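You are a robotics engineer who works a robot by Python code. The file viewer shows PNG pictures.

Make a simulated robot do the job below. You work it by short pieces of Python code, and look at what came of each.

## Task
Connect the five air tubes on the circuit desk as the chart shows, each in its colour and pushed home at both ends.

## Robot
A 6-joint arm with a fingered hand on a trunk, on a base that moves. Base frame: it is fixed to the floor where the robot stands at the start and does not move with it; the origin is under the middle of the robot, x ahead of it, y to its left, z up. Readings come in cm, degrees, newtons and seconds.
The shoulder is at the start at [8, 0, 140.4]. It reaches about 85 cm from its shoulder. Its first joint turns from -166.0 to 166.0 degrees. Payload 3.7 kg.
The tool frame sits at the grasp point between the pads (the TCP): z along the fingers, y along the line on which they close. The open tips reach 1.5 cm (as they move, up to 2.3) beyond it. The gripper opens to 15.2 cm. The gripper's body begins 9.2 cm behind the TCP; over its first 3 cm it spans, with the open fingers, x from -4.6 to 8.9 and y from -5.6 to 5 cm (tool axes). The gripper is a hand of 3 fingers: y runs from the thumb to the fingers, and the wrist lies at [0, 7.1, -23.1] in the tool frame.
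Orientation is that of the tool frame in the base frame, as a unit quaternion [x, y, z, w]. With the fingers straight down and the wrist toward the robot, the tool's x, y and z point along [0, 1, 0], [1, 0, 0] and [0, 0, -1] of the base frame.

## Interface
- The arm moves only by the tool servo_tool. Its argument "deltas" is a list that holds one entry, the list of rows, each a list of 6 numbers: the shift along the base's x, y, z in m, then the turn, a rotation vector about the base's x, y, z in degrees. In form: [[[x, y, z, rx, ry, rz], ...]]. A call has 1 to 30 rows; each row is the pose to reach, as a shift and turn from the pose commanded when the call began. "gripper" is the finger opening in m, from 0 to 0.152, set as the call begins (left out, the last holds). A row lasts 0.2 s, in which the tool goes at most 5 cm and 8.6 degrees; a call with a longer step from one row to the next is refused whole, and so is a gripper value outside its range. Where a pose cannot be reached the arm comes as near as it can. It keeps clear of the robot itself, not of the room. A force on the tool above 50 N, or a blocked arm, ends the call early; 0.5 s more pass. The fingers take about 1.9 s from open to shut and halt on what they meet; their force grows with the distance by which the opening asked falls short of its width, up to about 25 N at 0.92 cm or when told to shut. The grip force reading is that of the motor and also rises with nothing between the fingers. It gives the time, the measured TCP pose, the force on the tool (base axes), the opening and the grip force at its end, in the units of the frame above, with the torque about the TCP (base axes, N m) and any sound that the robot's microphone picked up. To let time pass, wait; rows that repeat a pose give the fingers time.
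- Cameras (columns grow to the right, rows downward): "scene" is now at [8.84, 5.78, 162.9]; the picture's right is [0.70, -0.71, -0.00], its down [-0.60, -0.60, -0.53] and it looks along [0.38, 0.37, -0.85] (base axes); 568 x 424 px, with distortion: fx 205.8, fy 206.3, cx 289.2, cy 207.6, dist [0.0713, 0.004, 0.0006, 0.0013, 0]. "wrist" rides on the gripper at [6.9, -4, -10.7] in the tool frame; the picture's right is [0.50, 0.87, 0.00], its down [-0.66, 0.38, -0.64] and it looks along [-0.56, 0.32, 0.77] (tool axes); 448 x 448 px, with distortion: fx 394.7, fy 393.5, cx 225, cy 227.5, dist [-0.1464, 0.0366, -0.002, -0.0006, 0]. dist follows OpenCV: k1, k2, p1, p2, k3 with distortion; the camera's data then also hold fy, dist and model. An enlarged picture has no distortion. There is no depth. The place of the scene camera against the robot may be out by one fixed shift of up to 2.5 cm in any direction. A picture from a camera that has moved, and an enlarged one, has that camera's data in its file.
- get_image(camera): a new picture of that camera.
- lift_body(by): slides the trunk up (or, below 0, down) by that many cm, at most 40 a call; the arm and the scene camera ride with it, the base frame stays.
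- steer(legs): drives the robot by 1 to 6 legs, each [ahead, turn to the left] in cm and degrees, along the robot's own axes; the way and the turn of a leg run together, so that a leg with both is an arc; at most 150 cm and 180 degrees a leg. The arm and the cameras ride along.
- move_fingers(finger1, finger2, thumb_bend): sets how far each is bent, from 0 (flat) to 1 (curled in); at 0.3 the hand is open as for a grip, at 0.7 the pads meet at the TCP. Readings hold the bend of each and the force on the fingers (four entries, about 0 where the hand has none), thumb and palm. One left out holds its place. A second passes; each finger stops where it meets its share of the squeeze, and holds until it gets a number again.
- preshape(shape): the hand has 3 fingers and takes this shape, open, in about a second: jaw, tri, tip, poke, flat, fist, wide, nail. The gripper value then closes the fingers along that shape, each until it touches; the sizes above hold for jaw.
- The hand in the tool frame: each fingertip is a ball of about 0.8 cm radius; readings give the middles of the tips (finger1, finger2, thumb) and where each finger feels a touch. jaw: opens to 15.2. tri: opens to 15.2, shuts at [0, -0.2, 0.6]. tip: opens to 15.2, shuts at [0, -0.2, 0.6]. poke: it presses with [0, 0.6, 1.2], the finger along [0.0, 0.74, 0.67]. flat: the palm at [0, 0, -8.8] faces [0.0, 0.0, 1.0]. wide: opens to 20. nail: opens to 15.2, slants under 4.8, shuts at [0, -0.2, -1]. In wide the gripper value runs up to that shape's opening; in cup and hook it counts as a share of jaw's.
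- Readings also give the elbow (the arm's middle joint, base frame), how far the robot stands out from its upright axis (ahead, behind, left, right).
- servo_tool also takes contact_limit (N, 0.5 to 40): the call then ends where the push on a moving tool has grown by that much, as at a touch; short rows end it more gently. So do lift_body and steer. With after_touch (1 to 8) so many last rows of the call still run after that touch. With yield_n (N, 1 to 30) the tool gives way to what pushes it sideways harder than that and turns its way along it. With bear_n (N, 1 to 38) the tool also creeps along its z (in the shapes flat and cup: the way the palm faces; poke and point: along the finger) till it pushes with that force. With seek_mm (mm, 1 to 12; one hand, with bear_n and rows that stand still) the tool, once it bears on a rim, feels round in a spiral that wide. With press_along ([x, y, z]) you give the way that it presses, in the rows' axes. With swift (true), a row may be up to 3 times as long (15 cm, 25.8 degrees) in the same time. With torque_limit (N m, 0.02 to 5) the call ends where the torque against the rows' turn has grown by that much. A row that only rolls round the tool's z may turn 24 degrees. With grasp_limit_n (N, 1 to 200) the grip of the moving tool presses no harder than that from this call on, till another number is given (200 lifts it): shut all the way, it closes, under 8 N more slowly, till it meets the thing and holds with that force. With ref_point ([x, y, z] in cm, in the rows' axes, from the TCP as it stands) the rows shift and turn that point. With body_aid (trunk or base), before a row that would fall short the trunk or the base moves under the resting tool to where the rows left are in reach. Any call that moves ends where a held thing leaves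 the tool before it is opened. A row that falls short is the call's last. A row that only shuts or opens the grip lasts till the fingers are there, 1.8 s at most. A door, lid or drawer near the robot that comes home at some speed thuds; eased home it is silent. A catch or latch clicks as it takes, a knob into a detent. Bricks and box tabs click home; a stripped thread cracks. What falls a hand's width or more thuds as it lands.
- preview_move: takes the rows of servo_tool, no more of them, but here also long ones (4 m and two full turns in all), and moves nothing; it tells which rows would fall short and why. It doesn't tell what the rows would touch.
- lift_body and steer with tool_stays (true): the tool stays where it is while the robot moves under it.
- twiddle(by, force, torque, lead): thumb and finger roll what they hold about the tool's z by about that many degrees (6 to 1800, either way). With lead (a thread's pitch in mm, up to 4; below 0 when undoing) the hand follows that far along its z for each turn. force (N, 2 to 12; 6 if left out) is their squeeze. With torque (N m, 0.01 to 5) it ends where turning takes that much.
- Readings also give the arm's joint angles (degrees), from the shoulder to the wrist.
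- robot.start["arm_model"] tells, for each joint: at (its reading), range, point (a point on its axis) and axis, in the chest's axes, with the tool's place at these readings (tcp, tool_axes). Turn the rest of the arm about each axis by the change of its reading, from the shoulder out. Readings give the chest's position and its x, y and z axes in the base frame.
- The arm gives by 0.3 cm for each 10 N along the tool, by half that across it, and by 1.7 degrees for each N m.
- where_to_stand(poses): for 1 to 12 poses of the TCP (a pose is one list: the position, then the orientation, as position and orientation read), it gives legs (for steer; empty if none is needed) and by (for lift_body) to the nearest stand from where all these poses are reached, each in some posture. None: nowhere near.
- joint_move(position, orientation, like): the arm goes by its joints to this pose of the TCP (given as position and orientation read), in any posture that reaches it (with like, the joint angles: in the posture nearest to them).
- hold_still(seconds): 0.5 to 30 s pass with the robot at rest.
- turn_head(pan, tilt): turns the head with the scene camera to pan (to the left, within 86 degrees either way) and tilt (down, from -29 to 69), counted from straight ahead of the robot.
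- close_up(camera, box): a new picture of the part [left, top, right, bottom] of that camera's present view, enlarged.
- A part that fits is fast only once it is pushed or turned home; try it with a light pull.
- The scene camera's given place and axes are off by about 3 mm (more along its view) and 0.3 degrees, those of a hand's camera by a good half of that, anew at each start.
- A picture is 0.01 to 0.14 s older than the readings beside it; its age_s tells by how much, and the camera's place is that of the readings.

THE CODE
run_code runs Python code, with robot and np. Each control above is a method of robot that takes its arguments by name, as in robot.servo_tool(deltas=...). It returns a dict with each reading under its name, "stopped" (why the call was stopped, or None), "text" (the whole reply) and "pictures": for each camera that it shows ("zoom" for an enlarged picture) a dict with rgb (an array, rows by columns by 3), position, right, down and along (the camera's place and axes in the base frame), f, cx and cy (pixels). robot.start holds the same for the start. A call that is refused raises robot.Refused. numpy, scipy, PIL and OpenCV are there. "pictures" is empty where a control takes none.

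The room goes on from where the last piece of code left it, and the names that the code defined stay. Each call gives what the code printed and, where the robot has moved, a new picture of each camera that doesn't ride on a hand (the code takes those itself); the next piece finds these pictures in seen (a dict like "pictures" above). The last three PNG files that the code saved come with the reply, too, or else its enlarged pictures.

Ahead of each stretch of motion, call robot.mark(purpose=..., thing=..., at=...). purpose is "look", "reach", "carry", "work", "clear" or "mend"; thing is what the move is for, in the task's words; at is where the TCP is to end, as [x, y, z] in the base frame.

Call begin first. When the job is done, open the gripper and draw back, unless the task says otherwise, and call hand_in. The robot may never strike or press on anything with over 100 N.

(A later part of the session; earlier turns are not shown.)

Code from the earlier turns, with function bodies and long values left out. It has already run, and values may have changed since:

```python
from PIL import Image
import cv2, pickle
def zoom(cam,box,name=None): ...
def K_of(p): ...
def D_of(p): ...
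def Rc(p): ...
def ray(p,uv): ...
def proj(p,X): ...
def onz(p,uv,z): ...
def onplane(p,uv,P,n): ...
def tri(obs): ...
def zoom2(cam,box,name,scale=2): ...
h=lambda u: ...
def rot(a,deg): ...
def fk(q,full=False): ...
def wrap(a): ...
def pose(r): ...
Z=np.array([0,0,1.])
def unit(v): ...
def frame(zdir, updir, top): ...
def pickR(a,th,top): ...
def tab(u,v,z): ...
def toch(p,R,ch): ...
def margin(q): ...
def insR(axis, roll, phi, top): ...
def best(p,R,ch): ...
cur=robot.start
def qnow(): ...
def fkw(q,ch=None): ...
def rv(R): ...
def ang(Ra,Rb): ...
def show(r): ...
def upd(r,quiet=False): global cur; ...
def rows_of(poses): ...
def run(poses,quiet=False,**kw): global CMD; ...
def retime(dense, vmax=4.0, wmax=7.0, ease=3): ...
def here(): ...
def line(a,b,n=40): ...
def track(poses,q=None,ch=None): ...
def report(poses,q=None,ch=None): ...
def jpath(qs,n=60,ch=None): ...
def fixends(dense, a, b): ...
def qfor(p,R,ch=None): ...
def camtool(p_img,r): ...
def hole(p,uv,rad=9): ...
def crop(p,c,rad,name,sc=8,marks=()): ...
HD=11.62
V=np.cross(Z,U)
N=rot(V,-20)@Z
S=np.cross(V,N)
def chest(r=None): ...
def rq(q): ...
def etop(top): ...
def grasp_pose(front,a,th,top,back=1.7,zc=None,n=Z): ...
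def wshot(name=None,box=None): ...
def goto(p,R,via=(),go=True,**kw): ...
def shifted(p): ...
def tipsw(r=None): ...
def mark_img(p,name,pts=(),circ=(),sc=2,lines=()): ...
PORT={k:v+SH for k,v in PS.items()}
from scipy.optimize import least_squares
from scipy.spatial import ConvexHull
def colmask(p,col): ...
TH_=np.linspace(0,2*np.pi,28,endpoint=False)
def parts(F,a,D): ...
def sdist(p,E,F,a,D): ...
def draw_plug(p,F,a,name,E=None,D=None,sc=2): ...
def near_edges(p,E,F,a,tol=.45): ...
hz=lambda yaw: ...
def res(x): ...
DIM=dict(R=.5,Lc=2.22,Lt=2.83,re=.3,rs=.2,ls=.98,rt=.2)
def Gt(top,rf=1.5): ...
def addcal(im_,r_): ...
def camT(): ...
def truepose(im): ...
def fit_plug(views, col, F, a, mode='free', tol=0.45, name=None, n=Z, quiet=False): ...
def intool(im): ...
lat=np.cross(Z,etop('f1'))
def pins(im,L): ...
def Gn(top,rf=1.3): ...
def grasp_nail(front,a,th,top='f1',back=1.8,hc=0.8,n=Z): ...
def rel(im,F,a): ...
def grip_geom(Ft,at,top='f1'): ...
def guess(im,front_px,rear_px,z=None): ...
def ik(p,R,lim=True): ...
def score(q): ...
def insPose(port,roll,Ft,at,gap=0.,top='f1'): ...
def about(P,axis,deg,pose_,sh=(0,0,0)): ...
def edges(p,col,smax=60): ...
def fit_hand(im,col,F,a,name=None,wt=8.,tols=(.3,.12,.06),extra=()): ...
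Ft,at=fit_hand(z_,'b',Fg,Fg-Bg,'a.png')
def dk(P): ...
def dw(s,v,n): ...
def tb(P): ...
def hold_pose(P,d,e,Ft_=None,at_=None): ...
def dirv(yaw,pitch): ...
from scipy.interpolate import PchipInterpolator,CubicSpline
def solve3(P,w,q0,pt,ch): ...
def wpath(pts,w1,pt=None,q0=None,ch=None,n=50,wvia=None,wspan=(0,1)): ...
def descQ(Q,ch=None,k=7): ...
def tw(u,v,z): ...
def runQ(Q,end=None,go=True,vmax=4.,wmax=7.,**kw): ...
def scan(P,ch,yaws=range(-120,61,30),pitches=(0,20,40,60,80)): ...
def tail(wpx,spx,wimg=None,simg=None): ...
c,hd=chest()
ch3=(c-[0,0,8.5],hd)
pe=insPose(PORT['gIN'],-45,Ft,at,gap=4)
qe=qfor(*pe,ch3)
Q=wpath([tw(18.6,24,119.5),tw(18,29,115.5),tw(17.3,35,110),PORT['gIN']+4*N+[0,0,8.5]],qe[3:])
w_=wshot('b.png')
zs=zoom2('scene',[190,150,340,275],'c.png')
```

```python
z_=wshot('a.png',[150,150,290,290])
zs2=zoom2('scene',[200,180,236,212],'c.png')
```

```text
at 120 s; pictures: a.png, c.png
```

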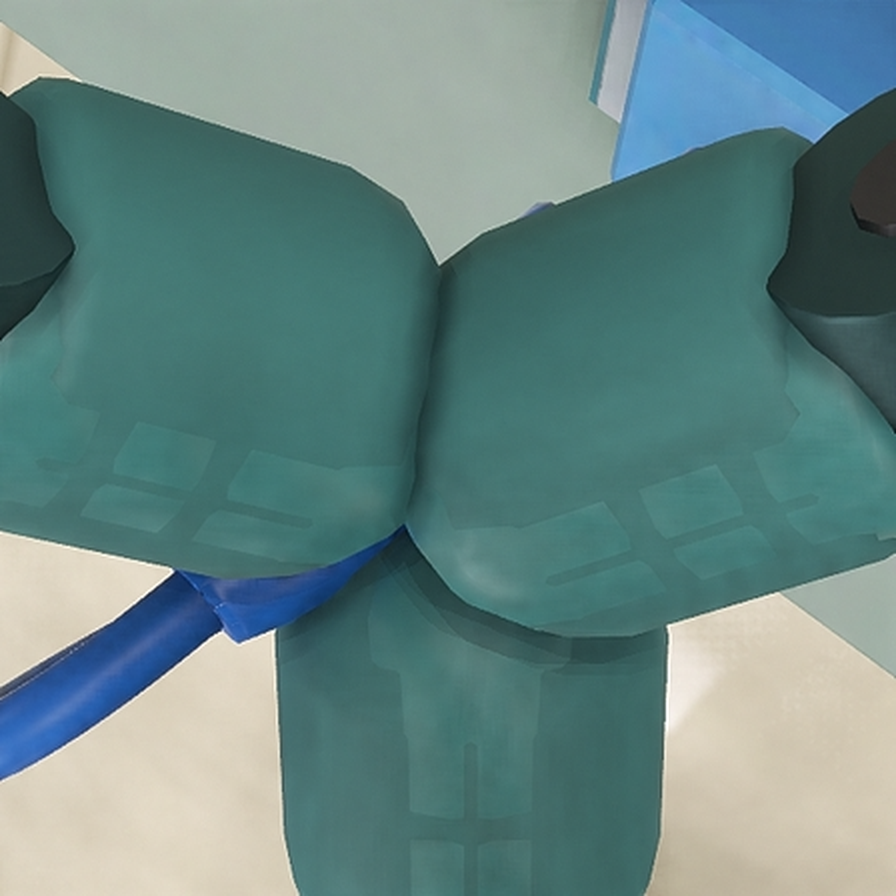

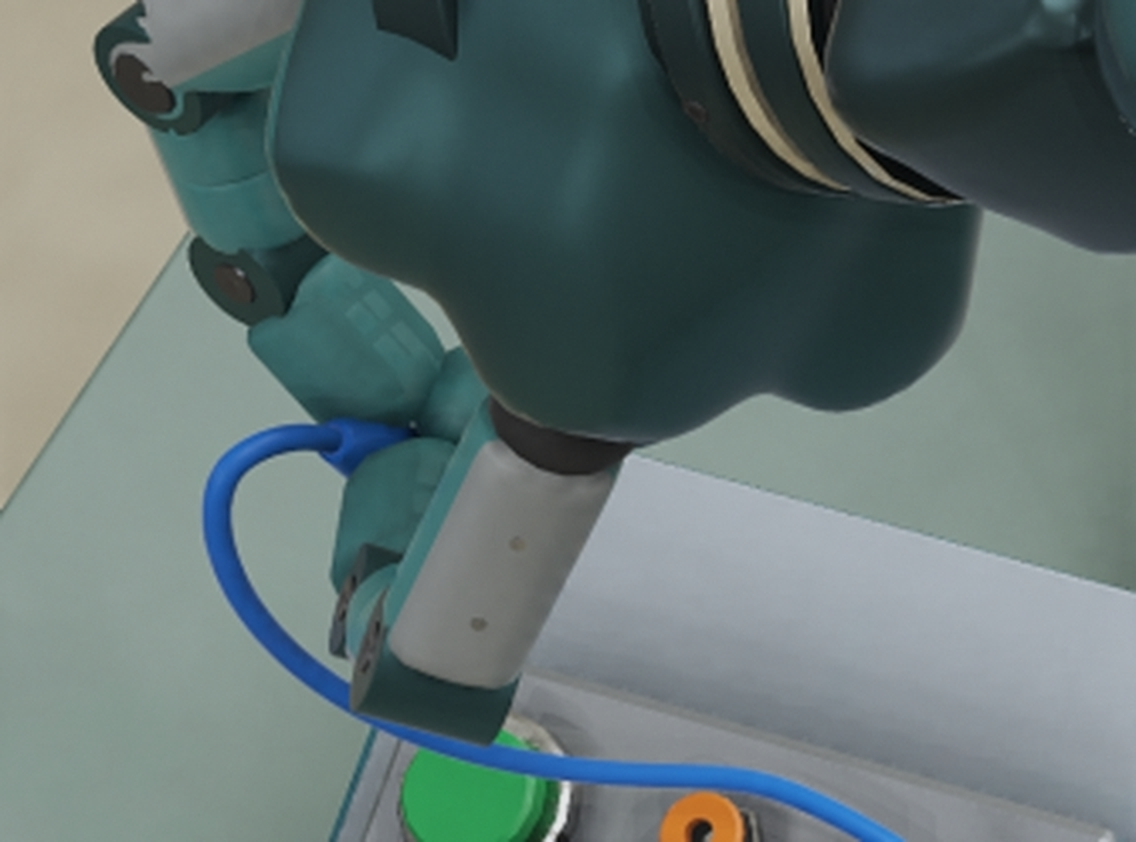

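```python
def fit_pts(im,pts,F,a,name=None,wt=8.,rear=None):
    p=intool(im);E=np.array([h(u) for u in pts],float);T=[np.array(t) for t in cur.get('touch',[]) if t is not None]
    a=unit(a);e1=unit(np.cross(Z,a));e2=np.cross(a,e1)
    un=lambda x:(F+x[0]*a+x[1]*e1+x[3]*e2,unit(a+x[2]*e1+x[4]*e2))
    def f(x):
        F_,a_=un(x);tr=[wt*(np.linalg.norm(np.cross(t-F_,a_))-.45) for t in T]
        if len(T)>=2: tr.append(wt*2*np.dot((T[-1]+T[-2])/2-F_,unit(T[-1]-T[-2])))
        ex=[]
        if rear is not None:
            for q,u in rear: ex+=list(1.5*(proj(q,F_-a_*DIM['Lt'])[0]-h(u)))
        return np.r_[sdist(p,E,F_,a_,DIM),tr,ex]
    o=least_squares(f,np.zeros(5),x_scale=.1);F,a=un(o.x);print('res',np.round(o.fun,1),'sd',np.sqrt(np.diag(np.linalg.pinv(o.jac.T@o.jac))),'tip',F+a*DIM['ls'])
    if name: draw_plug(p,F,a,name,E)
    grip_geom(F,a);return F,a
zt_=intool(z_)
Fg=onplane(zt_,h((580,255)),np.zeros(3),lat);Bg=onplane(zt_,h((205,607)),np.zeros(3),lat);print(Fg,Bg,np.linalg.norm(Fg-Bg))
Ft2,at2=fit_pts(z_,[(517,219),(528,210),(539,202),(553,203),(692,150),(702,147),(174,572),(240,641),(258,635),(273,629),(224,629)],Fg,Fg-Bg,'a.png')
tp=truepose(z_);mark_img(shifted(zs2),'b.png',pts=[tp[0]+tp[1]@(Ft2-at2*s) for s in (2.83,0,-1)],circ=[(tp[0]+tp[1]@np.array(t),.8) for t in cur['fingertips']])
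```

```text
[0.514 0.297 0.483] [-1.465 -0.846 -1.082] 2.7693869265992923
res [ 0.1  0.2  0.7  0.4 -1.1  0.6  0.   0.4  0.4  0.4 -0.6 -0.1  1.1 -2.5] sd [0.015 0.028 0.015 0.05  0.026] tip [0.99  0.974 1.239]
plug in tool [0.38  0.497 0.639] [0.622 0.487 0.613] phi 52.2 lat 0.24 yaw 6.3
   f1 (fwd,lat,up) [-1.143  0.065  1.385]
   f2 (fwd,lat,up) [-1.868  1.151  0.376]
   th (fwd,lat,up) [-2.032 -0.816  0.777]
   touch f2 [-1.757  0.432  0.059]
   touch th [-1.622 -0.455  0.371]
at 120 s; pictures: a.png, b.png
```

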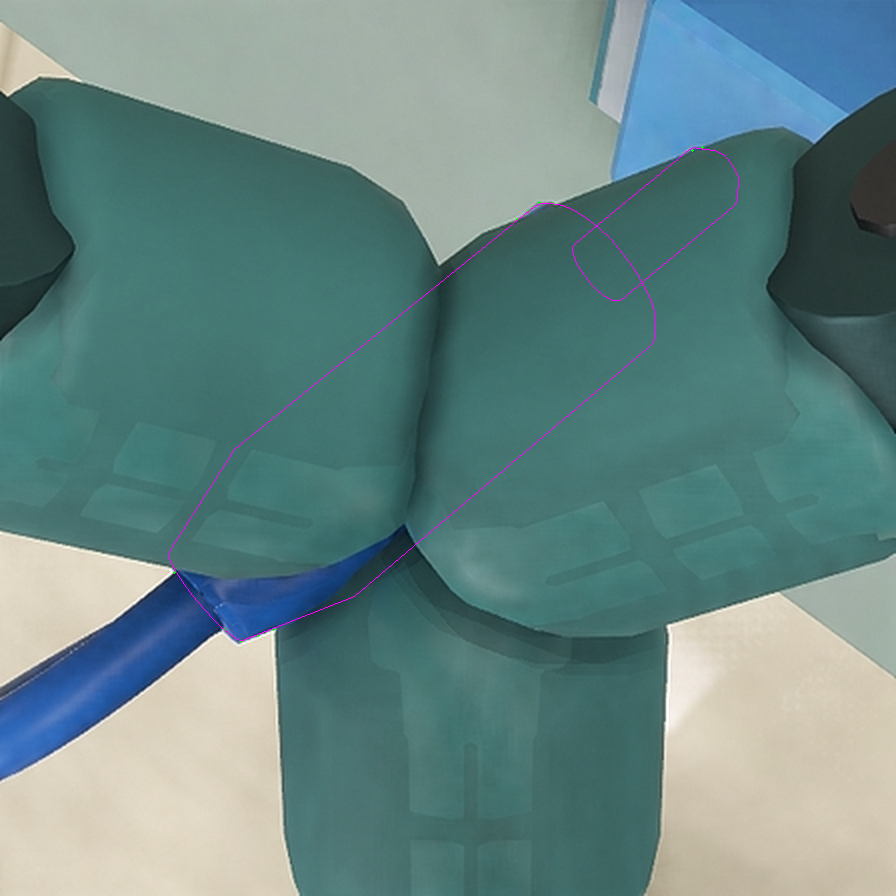

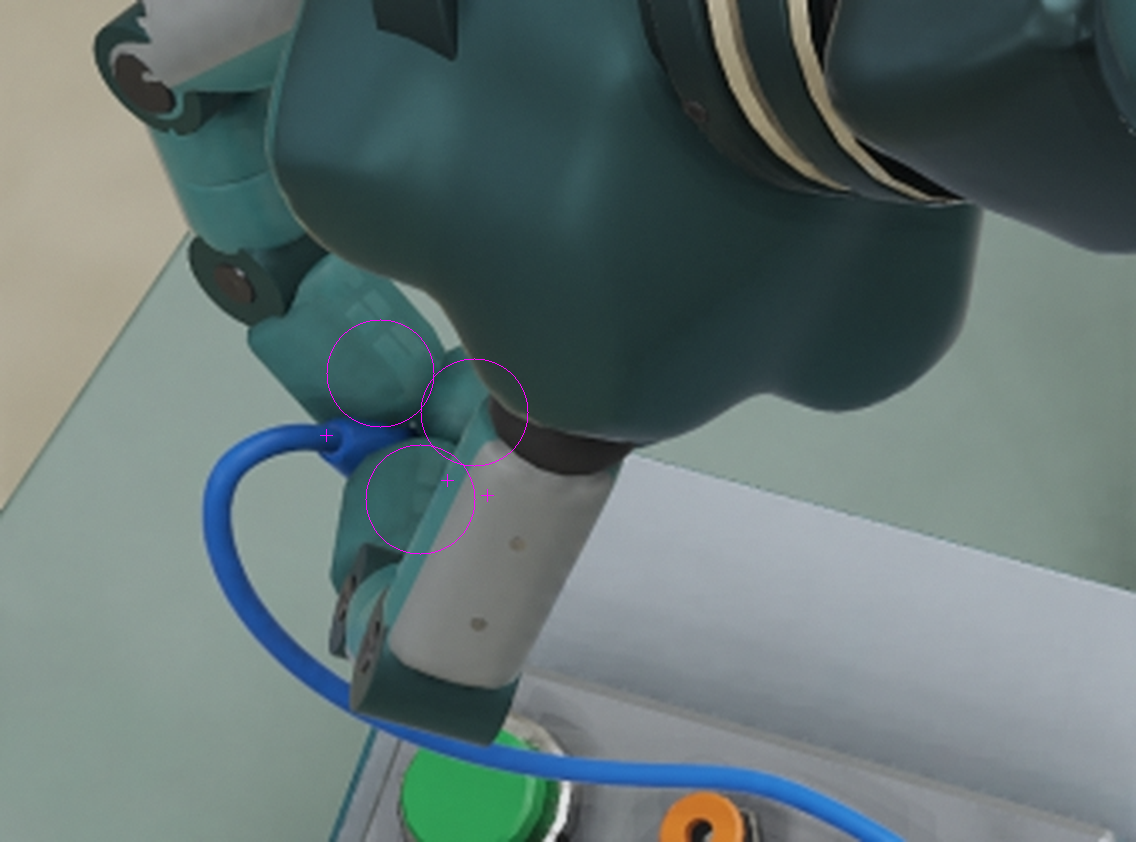

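```python
LAT=np.cross(Z,etop('f1'))
def priors(F_,a_):
    t2,t3=np.array(cur['fingertips'][1]),np.array(cur['fingertips'][2]);mid=(t2+t3)/2
    T=cur.get('touch',[None]*3)
    lm=mid@LAT if T[1] is None or T[2] is None else .5*(mid@LAT)+.25*(np.array(T[1])+np.array(T[2]))@LAT
    P=F_+a_*((mid-F_)@a_)
    return [(P@LAT-lm)/.06,(a_@LAT)/.045]
def fit_pts(im,pts,F,a,name=None,extra=None,E0=None):
    p=intool(im);E=np.array([h(u) for u in pts],float).reshape(-1,2)
    if E0 is not None: E=np.vstack([E,E0])
    w=min(1,np.sqrt(25/len(E)))/.7
    a=unit(a);e1=unit(np.cross(Z,a));e2=np.cross(a,e1)
    un=lambda x:(F+x[0]*a+x[1]*e1+x[3]*e2,unit(a+x[2]*e1+x[4]*e2))
    f=lambda x:np.r_[w*sdist(p,E,*un(x),DIM),priors(*un(x)),extra(*un(x),x[5:]) if extra else x[5:]]
    o=least_squares(f,np.zeros(7),x_scale=.1,loss='soft_l1',f_scale=1.5);F,a=un(o.x)
    print('rms %.2f'%np.sqrt(np.mean((o.fun[:len(E)]/w)**2)),'rest',np.round(o.fun[len(E):],1),'sd',np.sqrt(np.diag(np.linalg.pinv(o.jac.T@o.jac)))[:5],'tip',F+a*DIM['ls'])
    if name: draw_plug(p,F,a,name,E)
    grip_geom(F,a);return F,a
pts_=[(517,219),(528,210),(539,202),(553,203),(692,150),(702,147),(174,572),(240,641),(258,635),(273,629),(224,629)]
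Ft2,at2=fit_pts(z_,pts_,Fg,Fg-Bg)
sc_=shifted(zs2);Es=np.array([h(u) for u in [(327,424),(340,420),(352,419),(380,422),(405,427),(335,467),(347,473)]])
ex=lambda F_,a_,s:np.r_[sdist(sc_,Es-s*33,tp[0]+tp[1]@F_,tp[1]@a_,DIM)/1.5,s/.1]
Ft3,at3=fit_pts(z_,pts_,Fg,Fg-Bg,'a.png',extra=ex)
draw_plug(sc_,tp[0]+tp[1]@Ft3,tp[1]@at3,'b.png',Es)
zp=wshot('c.png',[330,45,395,110])
```

```text
rms 0.43 rest [-0.7  2.2  0.   0. ] sd [0.013 0.024 0.008 0.042 0.011] tip [1.04  0.965 1.183]
plug in tool [0.415 0.489 0.598] [0.639 0.485 0.597] phi 53.3 lat 0.22 yaw 5.8
   f1 (fwd,lat,up) [-1.107  0.062  1.359]
   f2 (fwd,lat,up) [-1.861  1.152  0.375]
   th (fwd,lat,up) [-2.003 -0.82   0.762]
   touch f2 [-1.752  0.436  0.05 ]
   touch th [-1.604 -0.452  0.351]
rms 0.44 rest [-0.5  2.2 -0.4  0.1 -0.2 -1.   0.  -0.2 -1.7  1.8  0.6] sd [0.011 0.021 0.01  0.038 0.017] tip [1.04  0.966 1.187]
plug in tool [0.41  0.491 0.605] [0.642 0.484 0.594] phi 53.6 lat 0.22 yaw 5.6
   f1 (fwd,lat,up) [-1.104  0.053  1.372]
   f2 (fwd,lat,up) [-1.864  1.144  0.394]
   th (fwd,lat,up) [-2.001 -0.829  0.777]
   touch f2 [-1.755  0.429  0.066]
   touch th [-1.605 -0.459  0.364]
at 120 s; pictures: a.png, b.png, c.png
```

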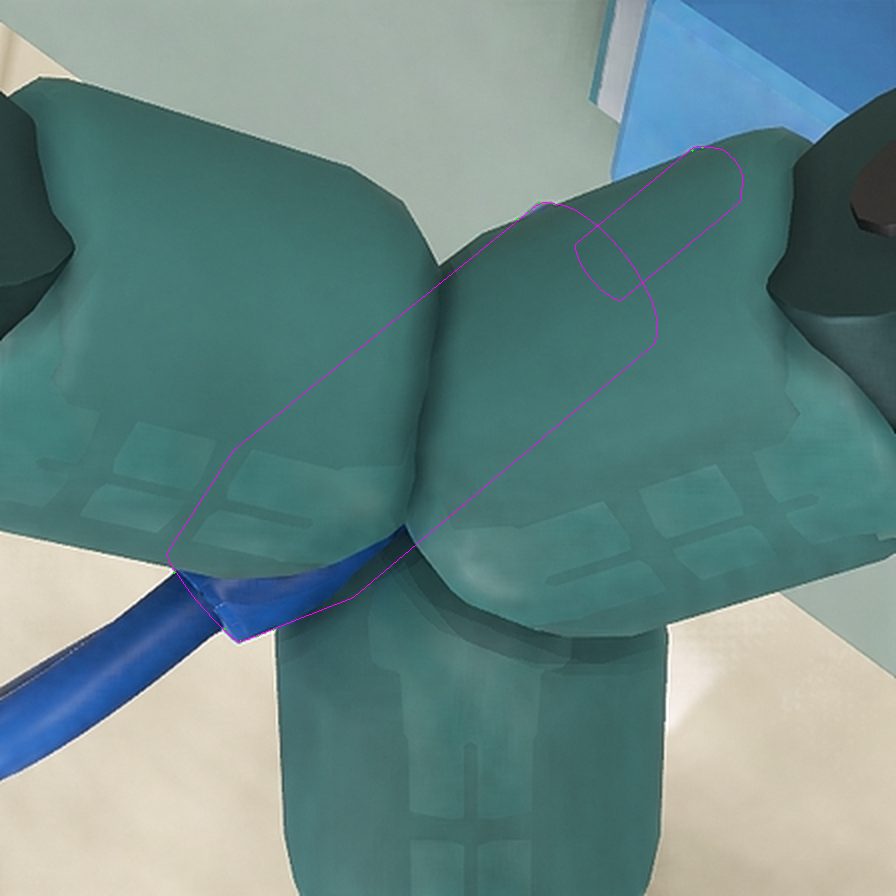

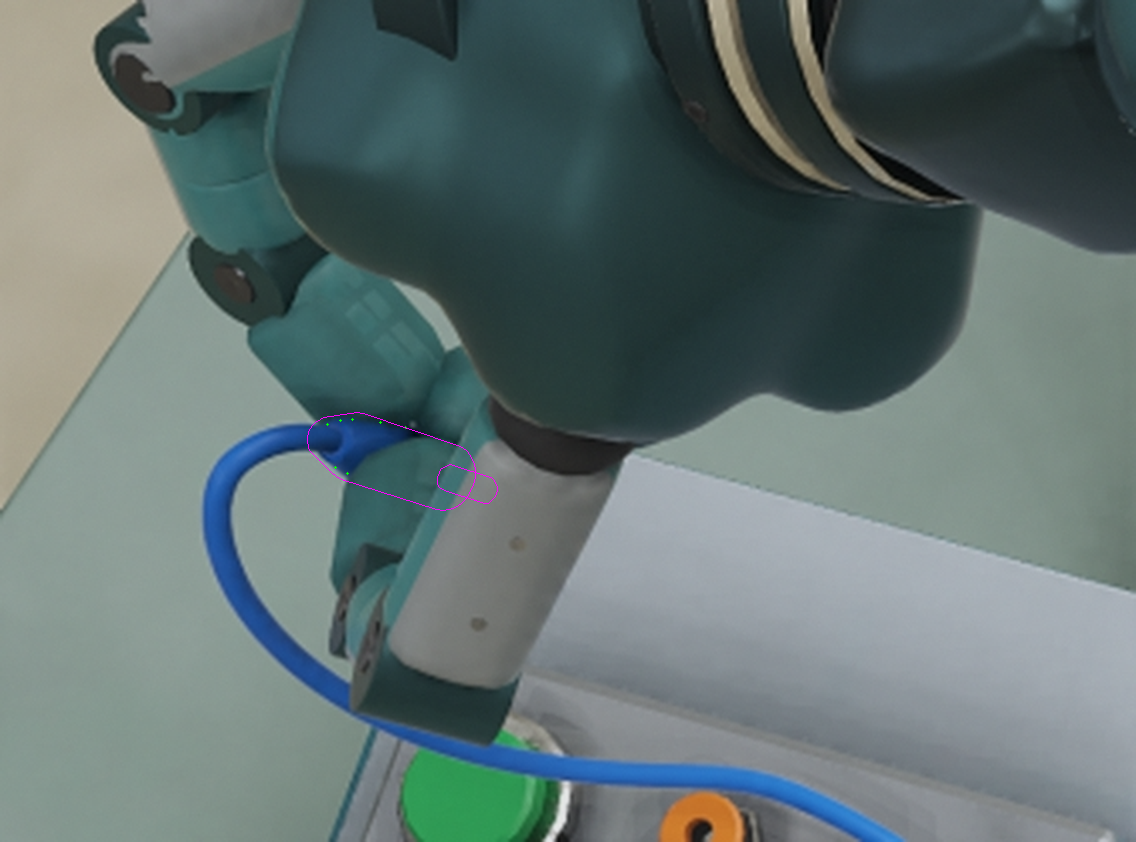

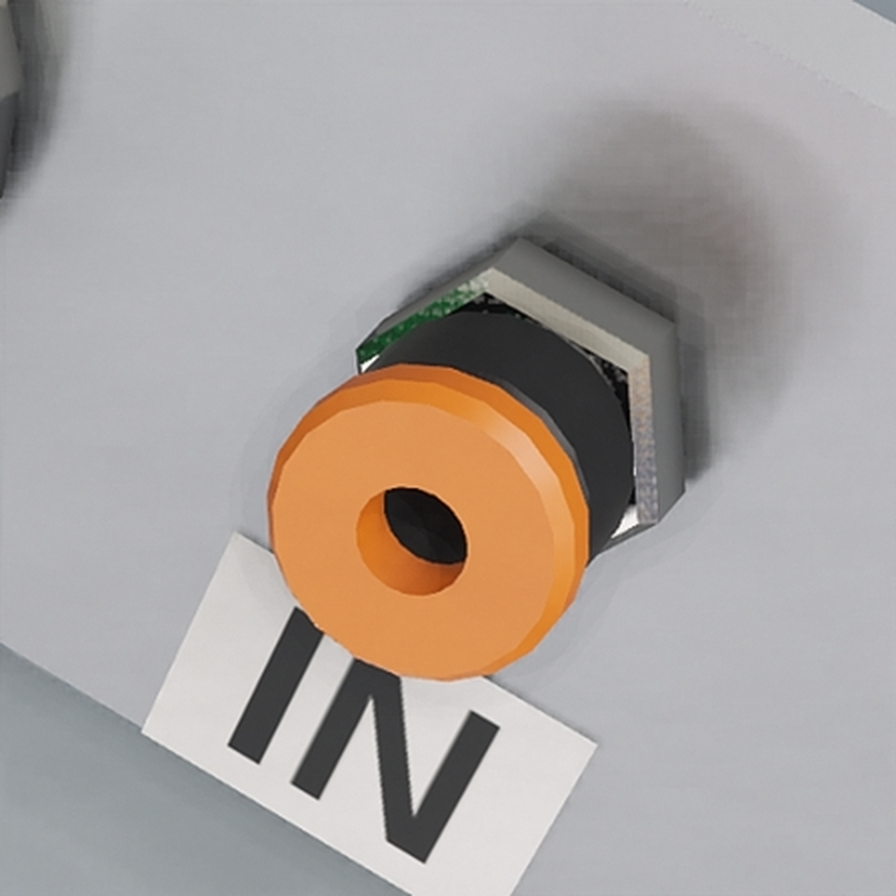

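```python
Ft,at=Ft3,at3
zs3=zoom2('scene',[222,215,272,252],'c.png')
PD=dict(R=.63,Rt=.56,c=.07,H=.27)
def port_pts(P,D=None):
    D=D or PD;C=np.outer(np.cos(TH_),S)+np.outer(np.sin(TH_),V)
    return np.vstack([P+D['Rt']*C,P-D['c']*N+D['R']*C,P-D['H']*N+D['R']*C])
def port_sd(p,E,P,D=None):
    eq=ConvexHull(proj(p,port_pts(P,D))).equations;return (E@eq[:,:2].T+eq[:,2]).max(1)
def port_edges(p,P,tol=.35):
    hsv=cv2.cvtColor(p['rgb'],cv2.COLOR_RGB2HSV).astype(int);H_,S_,V_=hsv[...,0],hsv[...,1],hsv[...,2]
    m=((H_>=6)&(H_<=21)&(S_>85)&(V_>75)).astype(np.uint8);m=cv2.morphologyEx(m,cv2.MORPH_CLOSE,np.ones((3,3),np.uint8))
    other=((S_>70)&(V_>45)&((H_>22)|(H_<5))).astype(np.uint8);other=cv2.dilate(cv2.morphologyEx(other,cv2.MORPH_OPEN,np.ones((3,3),np.uint8)),np.ones((7,7),np.uint8))
    cs=cv2.findContours(m,cv2.RETR_EXTERNAL,cv2.CHAIN_APPROX_NONE)[0];E=np.vstack([c[:,0] for c in cs if len(c)>20]);Hh,Ww=m.shape
    E=E[(other[E[:,1],E[:,0]]==0)&(E[:,0]>1)&(E[:,1]>1)&(E[:,0]<Ww-2)&(E[:,1]<Hh-2)].astype(float)
    s=p['f']/((P-p['position'])@p['along']);return E[np.abs(port_sd(p,E,P))<tol*s]
def draw_port(p,P,name,E=None,extra=None):
    im=np.array(Image.fromarray(p['rgb']).resize((p['rgb'].shape[1]*2,p['rgb'].shape[0]*2),Image.LANCZOS));C=np.outer(np.cos(TH_),S)+np.outer(np.sin(TH_),V)
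    pl=lambda uv,col:cv2.polylines(im,[np.round((uv+.5)*2-.5).astype(np.int32)],True,col,1)
    uv=proj(p,port_pts(P));pl(uv[ConvexHull(uv).vertices],(255,0,255));pl(proj(p,P+.22*C),(255,0,255));pl(proj(p,P+PD['Rt']*C),(255,0,255))
    if E is not None:
        for x in E: cv2.circle(im,tuple(int(round(v)) for v in (x+.5)*2-.5),1,(0,255,0),-1)
    if extra is not None:
        for X in parts(*extra,DIM)[:2]:
            uv=proj(p,X);pl(uv[ConvexHull(uv).vertices],(255,255,0))
    Image.fromarray(im).save(name)
def fit_port(p,P,name=None,prior=None,extra=None):
    P=np.array(P,float);P0_=P.copy()
    for tol in (.4,.1,.04):
        E=port_edges(p,P,tol);w=min(1,np.sqrt(25/len(E)))/.6
        f=lambda x:np.r_[w*(port_sd(p,E,x)+.4),(x-P0_)/(prior or 5)]
        o=least_squares(f,P,loss='soft_l1',x_scale=.1);P=o.x
    print('port',P,'moved',P-P0_,'n',len(E),'rms %.2f'%np.sqrt(np.mean((o.fun[:-3]/w)**2)),'sd %.3f'%np.sqrt(np.linalg.eigvalsh(np.linalg.pinv(o.jac.T@o.jac)).max()))
    if name: draw_port(p,P,name,E,extra)
    return P
Pg=fit_port(zp,PORT['gIN']+.12*N,'a.png');print((Pg-PORT['gIN'])@np.array([S,V,N]).T)
c,hd=chest()
for tz in (139,133,128):
    print(tz,[(roll,rq(q)) for roll in (-60,-45,-35,-25) for s_,q in [best(*insPose(PORT['gIN'],roll,Ft,at),(np.r_[c[:2],tz],hd))] if q is not None])
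```

```text
port [44.289 97.264 93.971] moved [ 0.628 -0.114  1.923] n 449 rms 1.31 sd 0.038
[ 1.214 -0.238  1.724]
139 [(-60, (-29, 23, 62, 91, -43, 106)), (-45, (-27, 34, 46, 86, -59, 104)), (-35, (-27, 49, 18, 87, -67, 91))]
133 [(-60, (-29, 22, 77, 77, -45, 126)), (-45, (-27, 32, 64, 77, -61, 121)), (-35, (-27, 40, 51, 77, -70, 116)), (-25, (-27, 54, 25, 77, -76, 103))]
128 [(-60, (-29, 22, 86, 67, -48, 140)), (-45, (-27, 32, 74, 72, -64, 133)), (-35, (-27, 40, 62, 73, -73, 127)), (-25, (-27, 49, 45, 74, -80, 119))]
at 120 s; pictures: c.png, a.png
```

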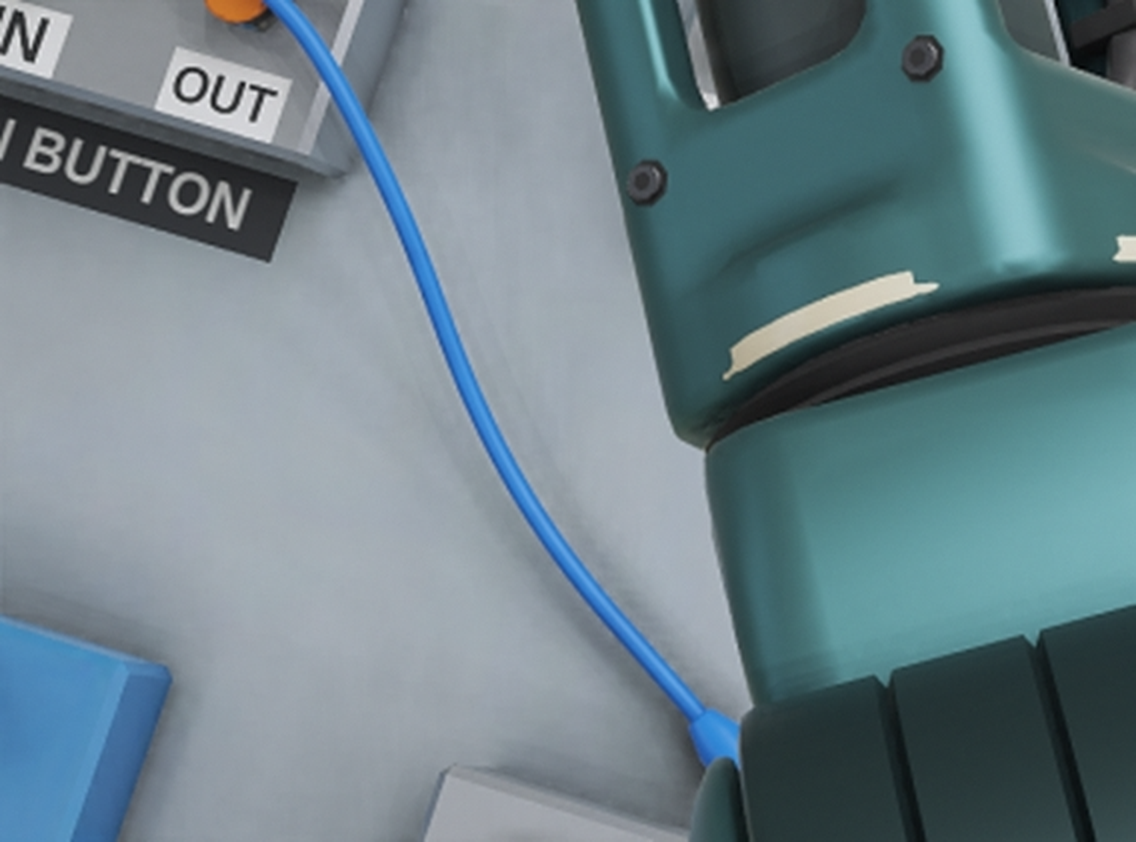

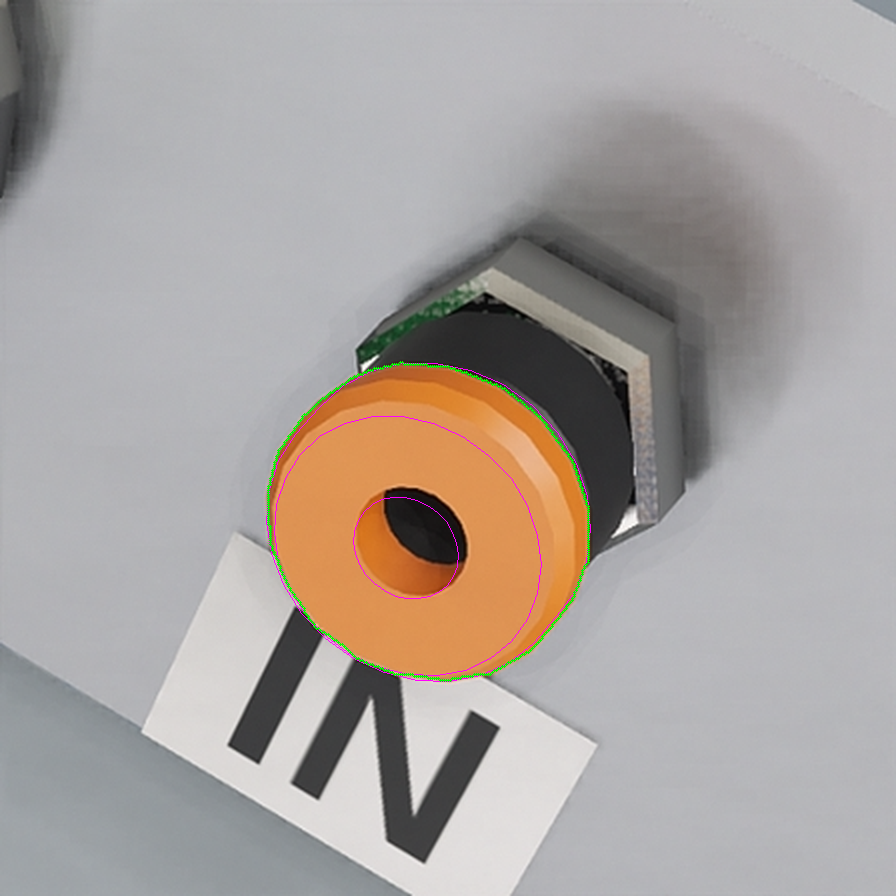

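```python
Pc=onplane(zp,h((412,541)),PORT['gIN']+.12*N,N);print((Pc-PORT['gIN'])@np.array([S,V,N]).T)
for nm,us in (('hole',[(357,535),(467,545),(410,487),(415,595)]),('top',[(272,535),(553,540),(405,400),(430,680)])):
    print(nm,[round(float(np.linalg.norm(onplane(zp,h(u),Pc,N)-Pc)),3) for u in us])
E=port_edges(zp,Pg,.04)
o=least_squares(lambda x:port_sd(zp,E,Pc,dict(R=x[0],Rt=x[1],c=x[0]-x[1],H=x[2]))+.4,[.7,.63,.25],loss='soft_l1');print(o.x,np.sqrt(np.mean(o.fun**2)))
PD=dict(R=o.x[0],Rt=o.x[1],c=o.x[0]-o.x[1],H=o.x[2]);Pg=fit_port(zp,Pc,'a.png')
for u in [(700,715),(735,755),(600,600),(520,490)]: print(dk(onplane(shifted(zs3),h(u),dw(0,0,.5),N)))
```

```text
[-0.049  0.048  0.12 ]
hole [0.254, 0.251, 0.254, 0.257]
top [0.659, 0.641, 0.653, 0.668]
[0.71  0.65  0.195] 0.491709841477103
port [43.606 97.416 92.033] moved [0.    0.    0.001] n 449 rms 0.49 sd 0.037
[ 9.359 25.132  0.5  ]
[ 8.834 24.223  0.5  ]
[10.886 27.761  0.5  ]
[12.457 30.01   0.5  ]
at 120 s; pictures: a.png
```

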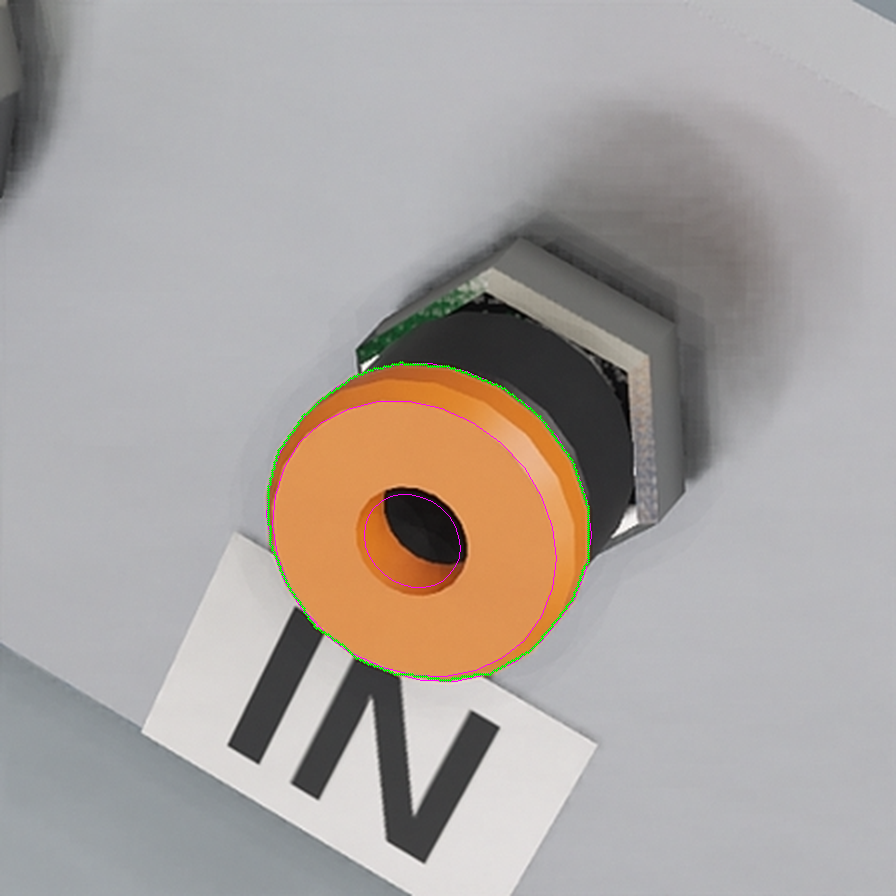

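```python
zp_far=zp;Pg_far=Pg.copy();r_far=cur
c,hd=chest();ch3=(c-[0,0,12],hd)
pe=insPose(Pg,-42,Ft,at,gap=4);qe=qfor(*pe,ch3);print(qe)
p0,R0n=here();P0n=tb(p0+R0n@Ft)
Q=wpath([tw(P0n[0]+5.5,P0n[1]+4.5,P0n[2]+1.5)],np.array([66,-66,124.]));descQ(Q,k=3)
robot.mark(purpose='mend',thing='blue air tube, free end',at=fkw(Q[-1])[0].tolist())
r=runQ(Q,vmax=1.5,wmax=3.)
w_=wshot('b.png');zs=zoom2('scene',[190,165,300,255],'c.png')
```

```text
[-27.68   31.32   68.029  74.663 -64.238 125.512]
!! position error 3.801436123810856
(-31, 29, 71, 62, -59, 128) plug [ 16.2  41.9 104.1] g(fwd,lat,up) [ 0.89  0.18 -0.42] wrist [ 17.  24. 120.] elbow [ -5.   9. 119.]
(-31, 48, 40, 64, -63, 126) plug [ 18.7  43.8 105.1] g(fwd,lat,up) [ 0.93 -0.02 -0.36] wrist [ 24.  28. 123.] elbow [  2.  13. 127.]
(-30, 50, 40, 66, -66, 124) plug [ 19.6  43.9 107.7] g(fwd,lat,up) [ 0.93  0.03 -0.36] wrist [ 25.  27. 125.] elbow [  3.  13. 128.]
10 rows; qmin [-31.  30.  40.  62. -66. 124.] qmax [-30.  50.  70.  66. -60. 128.] end [-30.  50.  40.  66. -66. 124.] maxstep 6.9
t 122.6 stop None p [45.16, 99.87, 108.49] F [-0.5, 0.1, 0.1] M [-0.03, 0.0, 0.04] gap 0.53 grip 10.0 q [-30.1, 50.2, 0.0, 39.5, 65.8, -65.6, 124.2]
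   tips [[0.48, 0.26, -1.14], [-1.12, 0.64, -1.0], [-0.01, -1.04, -1.06]] ff [0.0, 9.4, 0.0, 0.0, 11.9, 0.1] bend [0.77, 0.73, 0.93] chest [7.21, 44.62, 147.57]
   >> touch: [-, [-0.91, -0.05, -0.5], [-0.21, -0.59, -0.67]]
   >> joints allow a turn about the tool's z of: [30.0, -10.0]
at 123 s; pictures: scene, b.png, c.png
```

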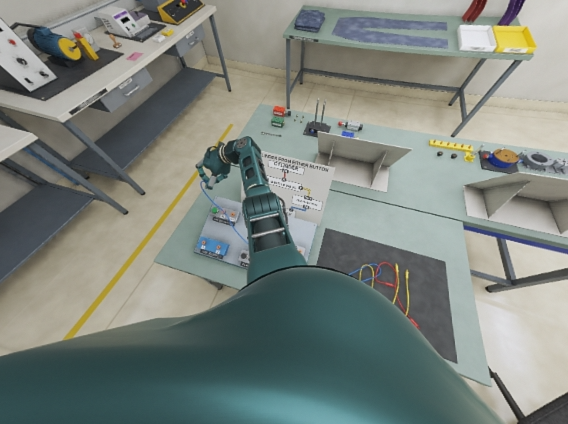

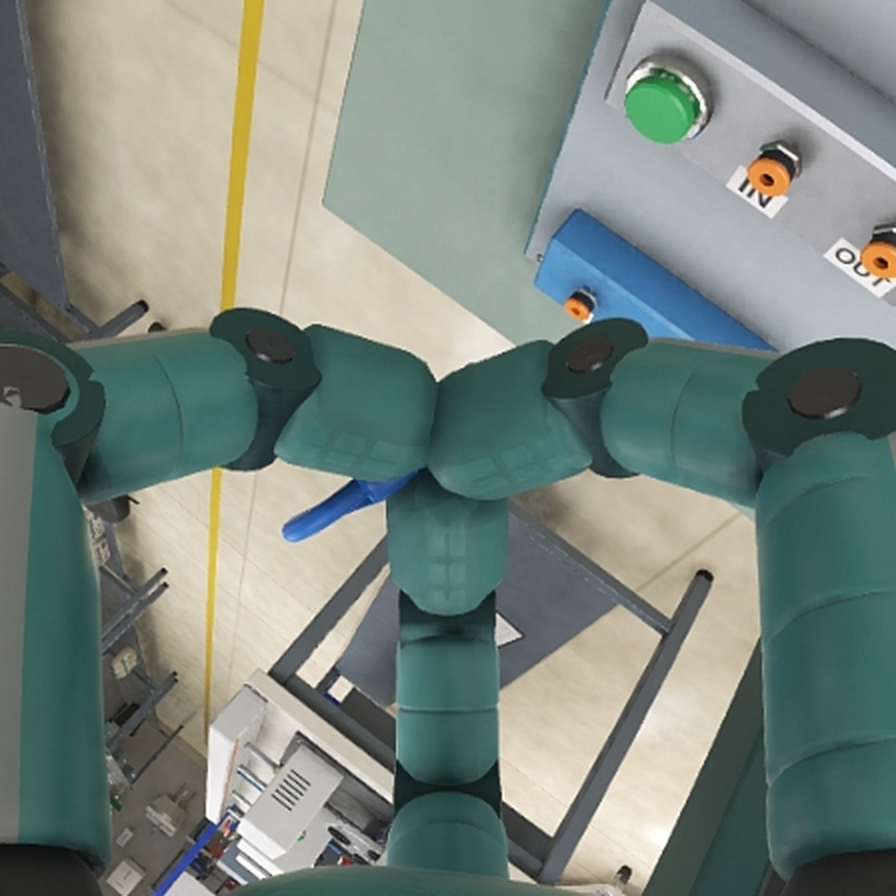

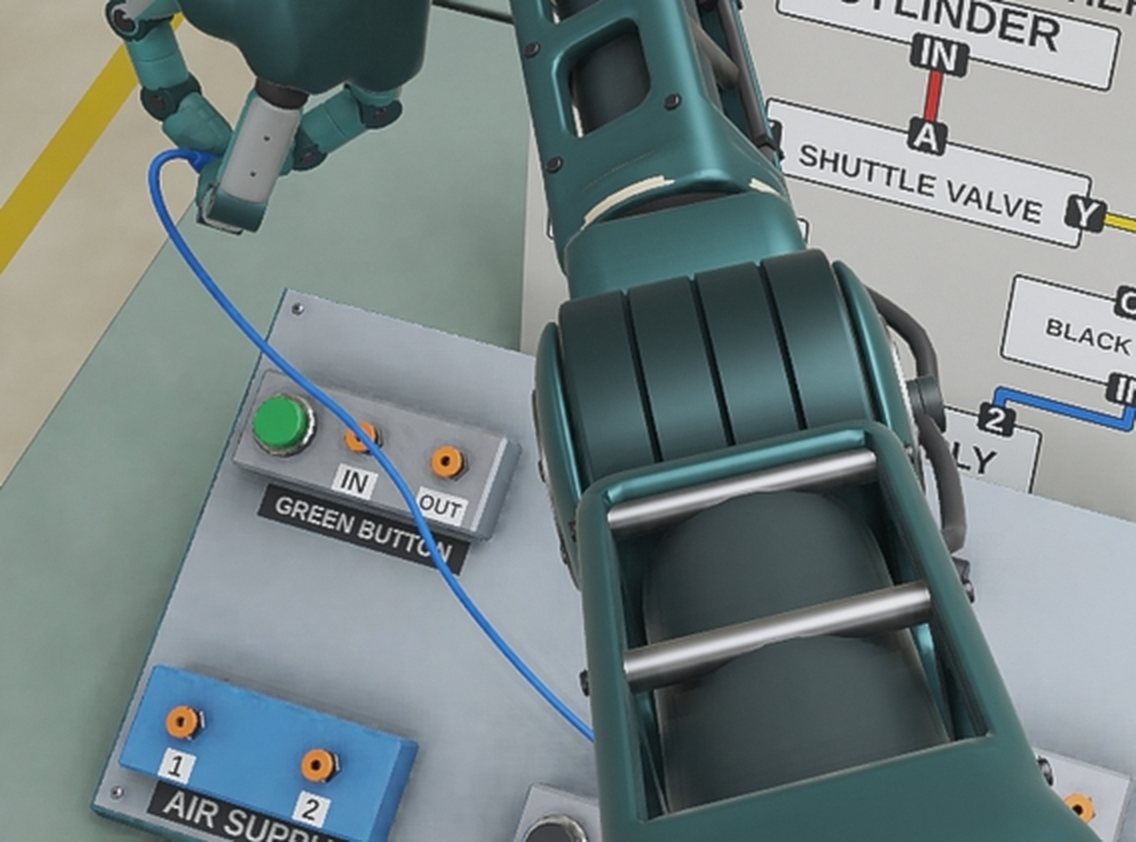

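```python
def wpath(pts,w1,pt=None,q0=None,ch=None,n=50,wvia=None,wspan=(0,1)):
    q=qnow() if q0 is None else np.array(q0,float);ch=ch or chest();pt=Ft if pt is None else pt;w0=q[3:].copy()
    p,R=fkw(q,ch);pts=np.array([p+R@pt]+list(pts));t=np.r_[0,np.cumsum(np.linalg.norm(np.diff(pts,axis=0),axis=1)**.75)];t/=t[-1]
    sp=PchipInterpolator(t,pts);Q=[];er=0
    ws=PchipInterpolator([0,1],[w0,w1]) if wvia is None else PchipInterpolator([0,.5,1],[w0,wvia,w1])
    for s in np.linspace(0,1,n):
        u=np.clip((s-wspan[0])/(wspan[1]-wspan[0]),0,1);u=.5*u+.5*u*u*(3-2*u)
        q[2]=max(q[2],16);q,e_=solve3(sp(s),ws(u),q,pt,ch);Q.append(q);er=max(er,e_)
    if er>.1: raise ValueError(f'position error {er:.1f}')
    return np.array(Q)
r=upd(robot.lift_body(by=-13,tool_stays=True),True);CMD=None;print(qnow())
p0,R0n=here();P0n=tb(p0+R0n@Ft);print(P0n)
Q=wpath([tw(P0n[0]+3.5,P0n[1]+4,P0n[2]+1.5)],np.array([48,-66,142.]));descQ(Q,k=3)
r=runQ(Q,vmax=1.5,wmax=3.)
w_=wshot('b.png');zs=zoom2('scene',[170,150,300,255],'c.png')
```

```text
[-30.1  53.2  61.5  58.3 -77.5 147.4]
[ 19.568  43.905 107.642]
(-30, 53, 62, 58, -78, 147) plug [ 19.6  44.1 107.7] g(fwd,lat,up) [ 0.93  0.03 -0.36] wrist [ 25.  27. 125.] elbow [  4.  14. 117.]
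(-32, 51, 68, 53, -72, 145) plug [ 21.3  45.9 108.4] g(fwd,lat,up) [ 0.88  0.16 -0.46] wrist [ 23.  28. 126.] elbow [  3.  14. 116.]
(-35, 51, 69, 48, -66, 142) plug [ 23.1  47.9 109.1] g(fwd,lat,up) [ 0.81  0.26 -0.53] wrist [ 21.  30. 126.] elbow [  2.  15. 116.]
10 rows; qmin [-35.  50.  61.  48. -77. 142.] qmax [-30.  54.  71.  58. -66. 147.] end [-35.  51.  69.  48. -66. 142.] maxstep 2.3
t 127.9 stop None p [47.68, 104.45, 109.89] F [-0.5, 0.4, -0.5] M [0.04, 0.01, -0.02] gap 0.54 grip 9.7 q [-34.9, 51.1, 0.0, 68.7, 48.2, -65.8, 141.6]
   tips [[0.42, 0.3, -1.21], [-1.08, 0.61, -1.08], [-0.01, -1.04, -1.06]] ff [0.1, 8.7, 0.0, 0.1, 11.7, 0.1] bend [0.77, 0.73, 0.93] chest [7.25, 44.61, 134.73]
   >> touch: [-, [-0.83, 0.06, -0.54], [-0.19, -0.62, -0.63]]
   >> joints allow a turn about the tool's z of: [20.0, -60.0]
at 128 s; pictures: scene, b.png, c.png
```

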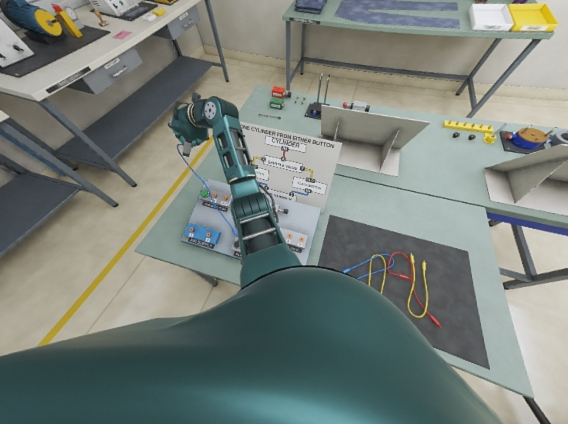

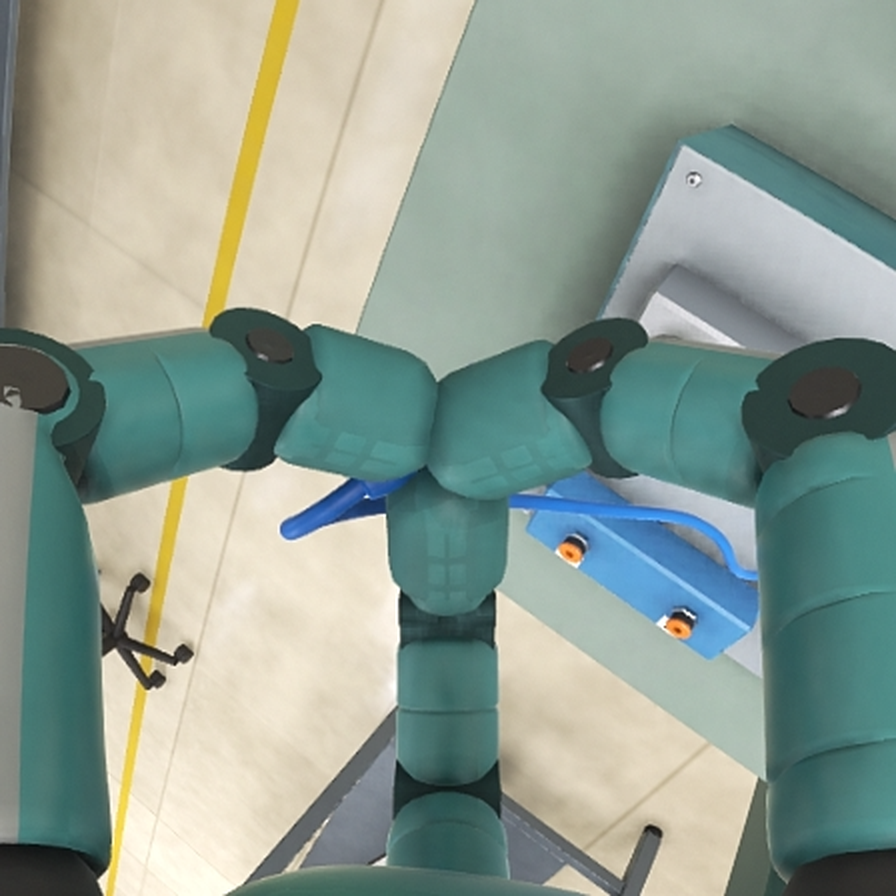

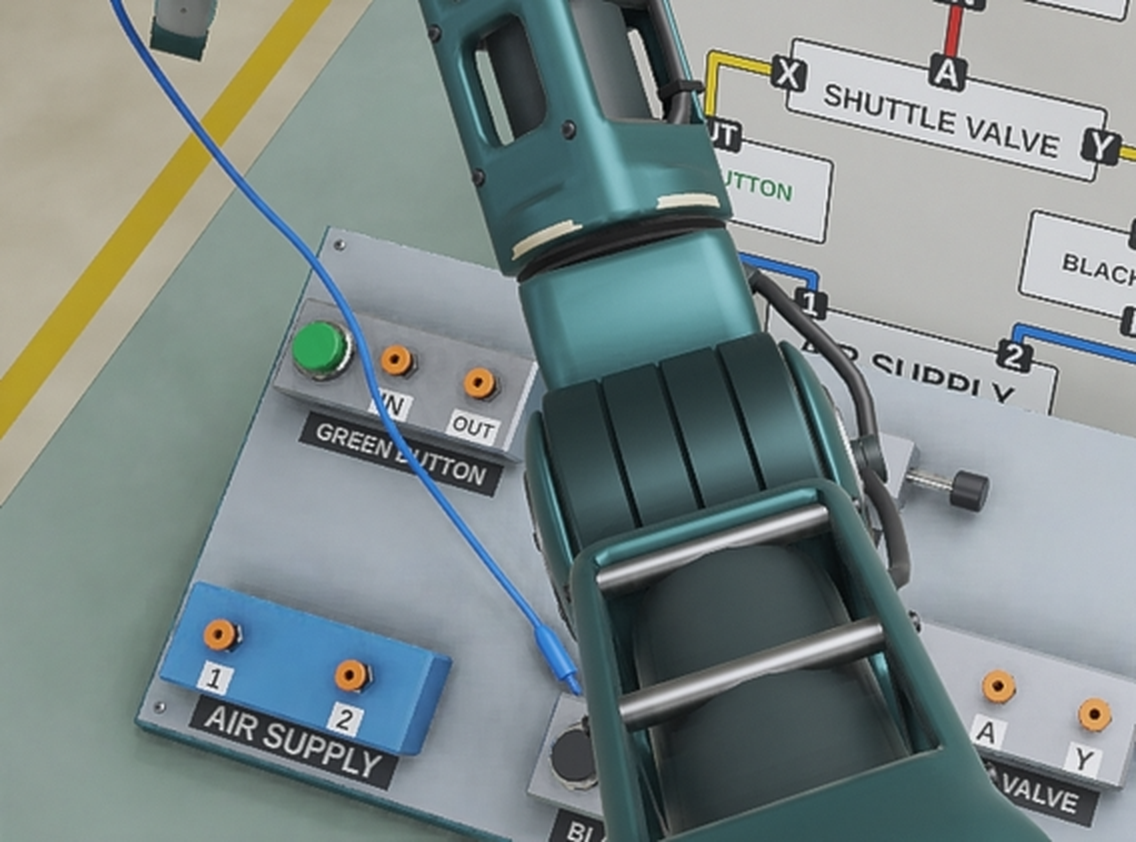

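```python
Pn=tw(31.5,43.5,108)
for yaw,pitch in ((-15,45),(0,45),(0,30),(15,30),(15,45),(-15,30)):
    print(yaw,pitch,best(*hold_pose(Pn,dirv(yaw+HD,pitch),Z),chest()))
qe=qfor(*hold_pose(Pn,dirv(HD,35),Z))
Q=wpath([tw(28,45,108.3),Pn],qe[3:]);descQ(Q,k=4)
r=runQ(Q,vmax=1.5,wmax=4.)
w_=wshot('b.png');zs=zoom2('scene',[170,150,300,255],'c.png')
```

```text
-15 45 (-99, None)
0 45 (-99, None)
0 30 (-99, None)
15 30 (-99, None)
15 45 (-99, None)
-15 30 (-99, None)
Traceback (most recent call last):
  File "code80", line 6, in <module>
    Q=wpath([tw(28,45,108.3),Pn],qe[3:]);descQ(Q,k=4)
                                 ~~^^^^
TypeError: 'NoneType' object is not subscriptable
at 128 s; pictures: none, as the robot has not moved
```

```python
for Pn in (tw(31.5,43.5,108),tw(30,42,108)):
  for yaw in (-30,-15,0,15,30):
    print(yaw,[(pitch,[rq(q) for q in ik(*toch(*hold_pose(Pn,dirv(yaw+HD,pitch),Z),chest()),lim=False) if q[4]<0]) for pitch in (0,15,30)])
```

```text
-30 [(0, [(-46, 61, 51, 0, -68, 122)]), (15, [(-41, 66, 44, 15, -70, 123)]), (30, [(-35, 76, 23, 31, -65, 119)])]
-15 [(0, [(-42, 56, 61, 13, -75, 105)]), (15, [(-38, 65, 46, 26, -77, 107)]), (30, [])]
0 [(0, [(-39, 55, 64, 25, -82, 90)]), (15, [(-35, 68, 41, 35, -83, 91)]), (30, [])]
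15 [(0, [(-35, 56, 61, 35, -89, 74)]), (15, [(-33, 76, 22, 41, -85, 71)]), (30, [])]
30 [(0, [(-31, 61, 51, 42, -96, 58)]), (15, []), (30, [])]
-30 [(0, [(-46, 56, 62, 0, -74, 122)]), (15, [(-41, 60, 57, 14, -77, 125)]), (30, [(-35, 66, 45, 29, -76, 125)])]
-15 [(0, [(-42, 52, 70, 12, -80, 106)]), (15, [(-38, 60, 58, 25, -83, 110)]), (30, [(-33, 71, 34, 38, -80, 108)])]
0 [(0, [(-38, 51, 73, 25, -87, 91)]), (15, [(-35, 62, 54, 35, -89, 95)]), (30, [])]
15 [(0, [(-34, 52, 70, 35, -94, 77)]), (15, [(-32, 66, 45, 41, -95, 79)]), (30, [])]
30 [(0, [(-31, 56, 62, 43, -100, 62)]), (15, [(-30, 77, 19, 43, -95, 57)]), (30, [])]
at 128 s; pictures: none, as the robot has not moved
```

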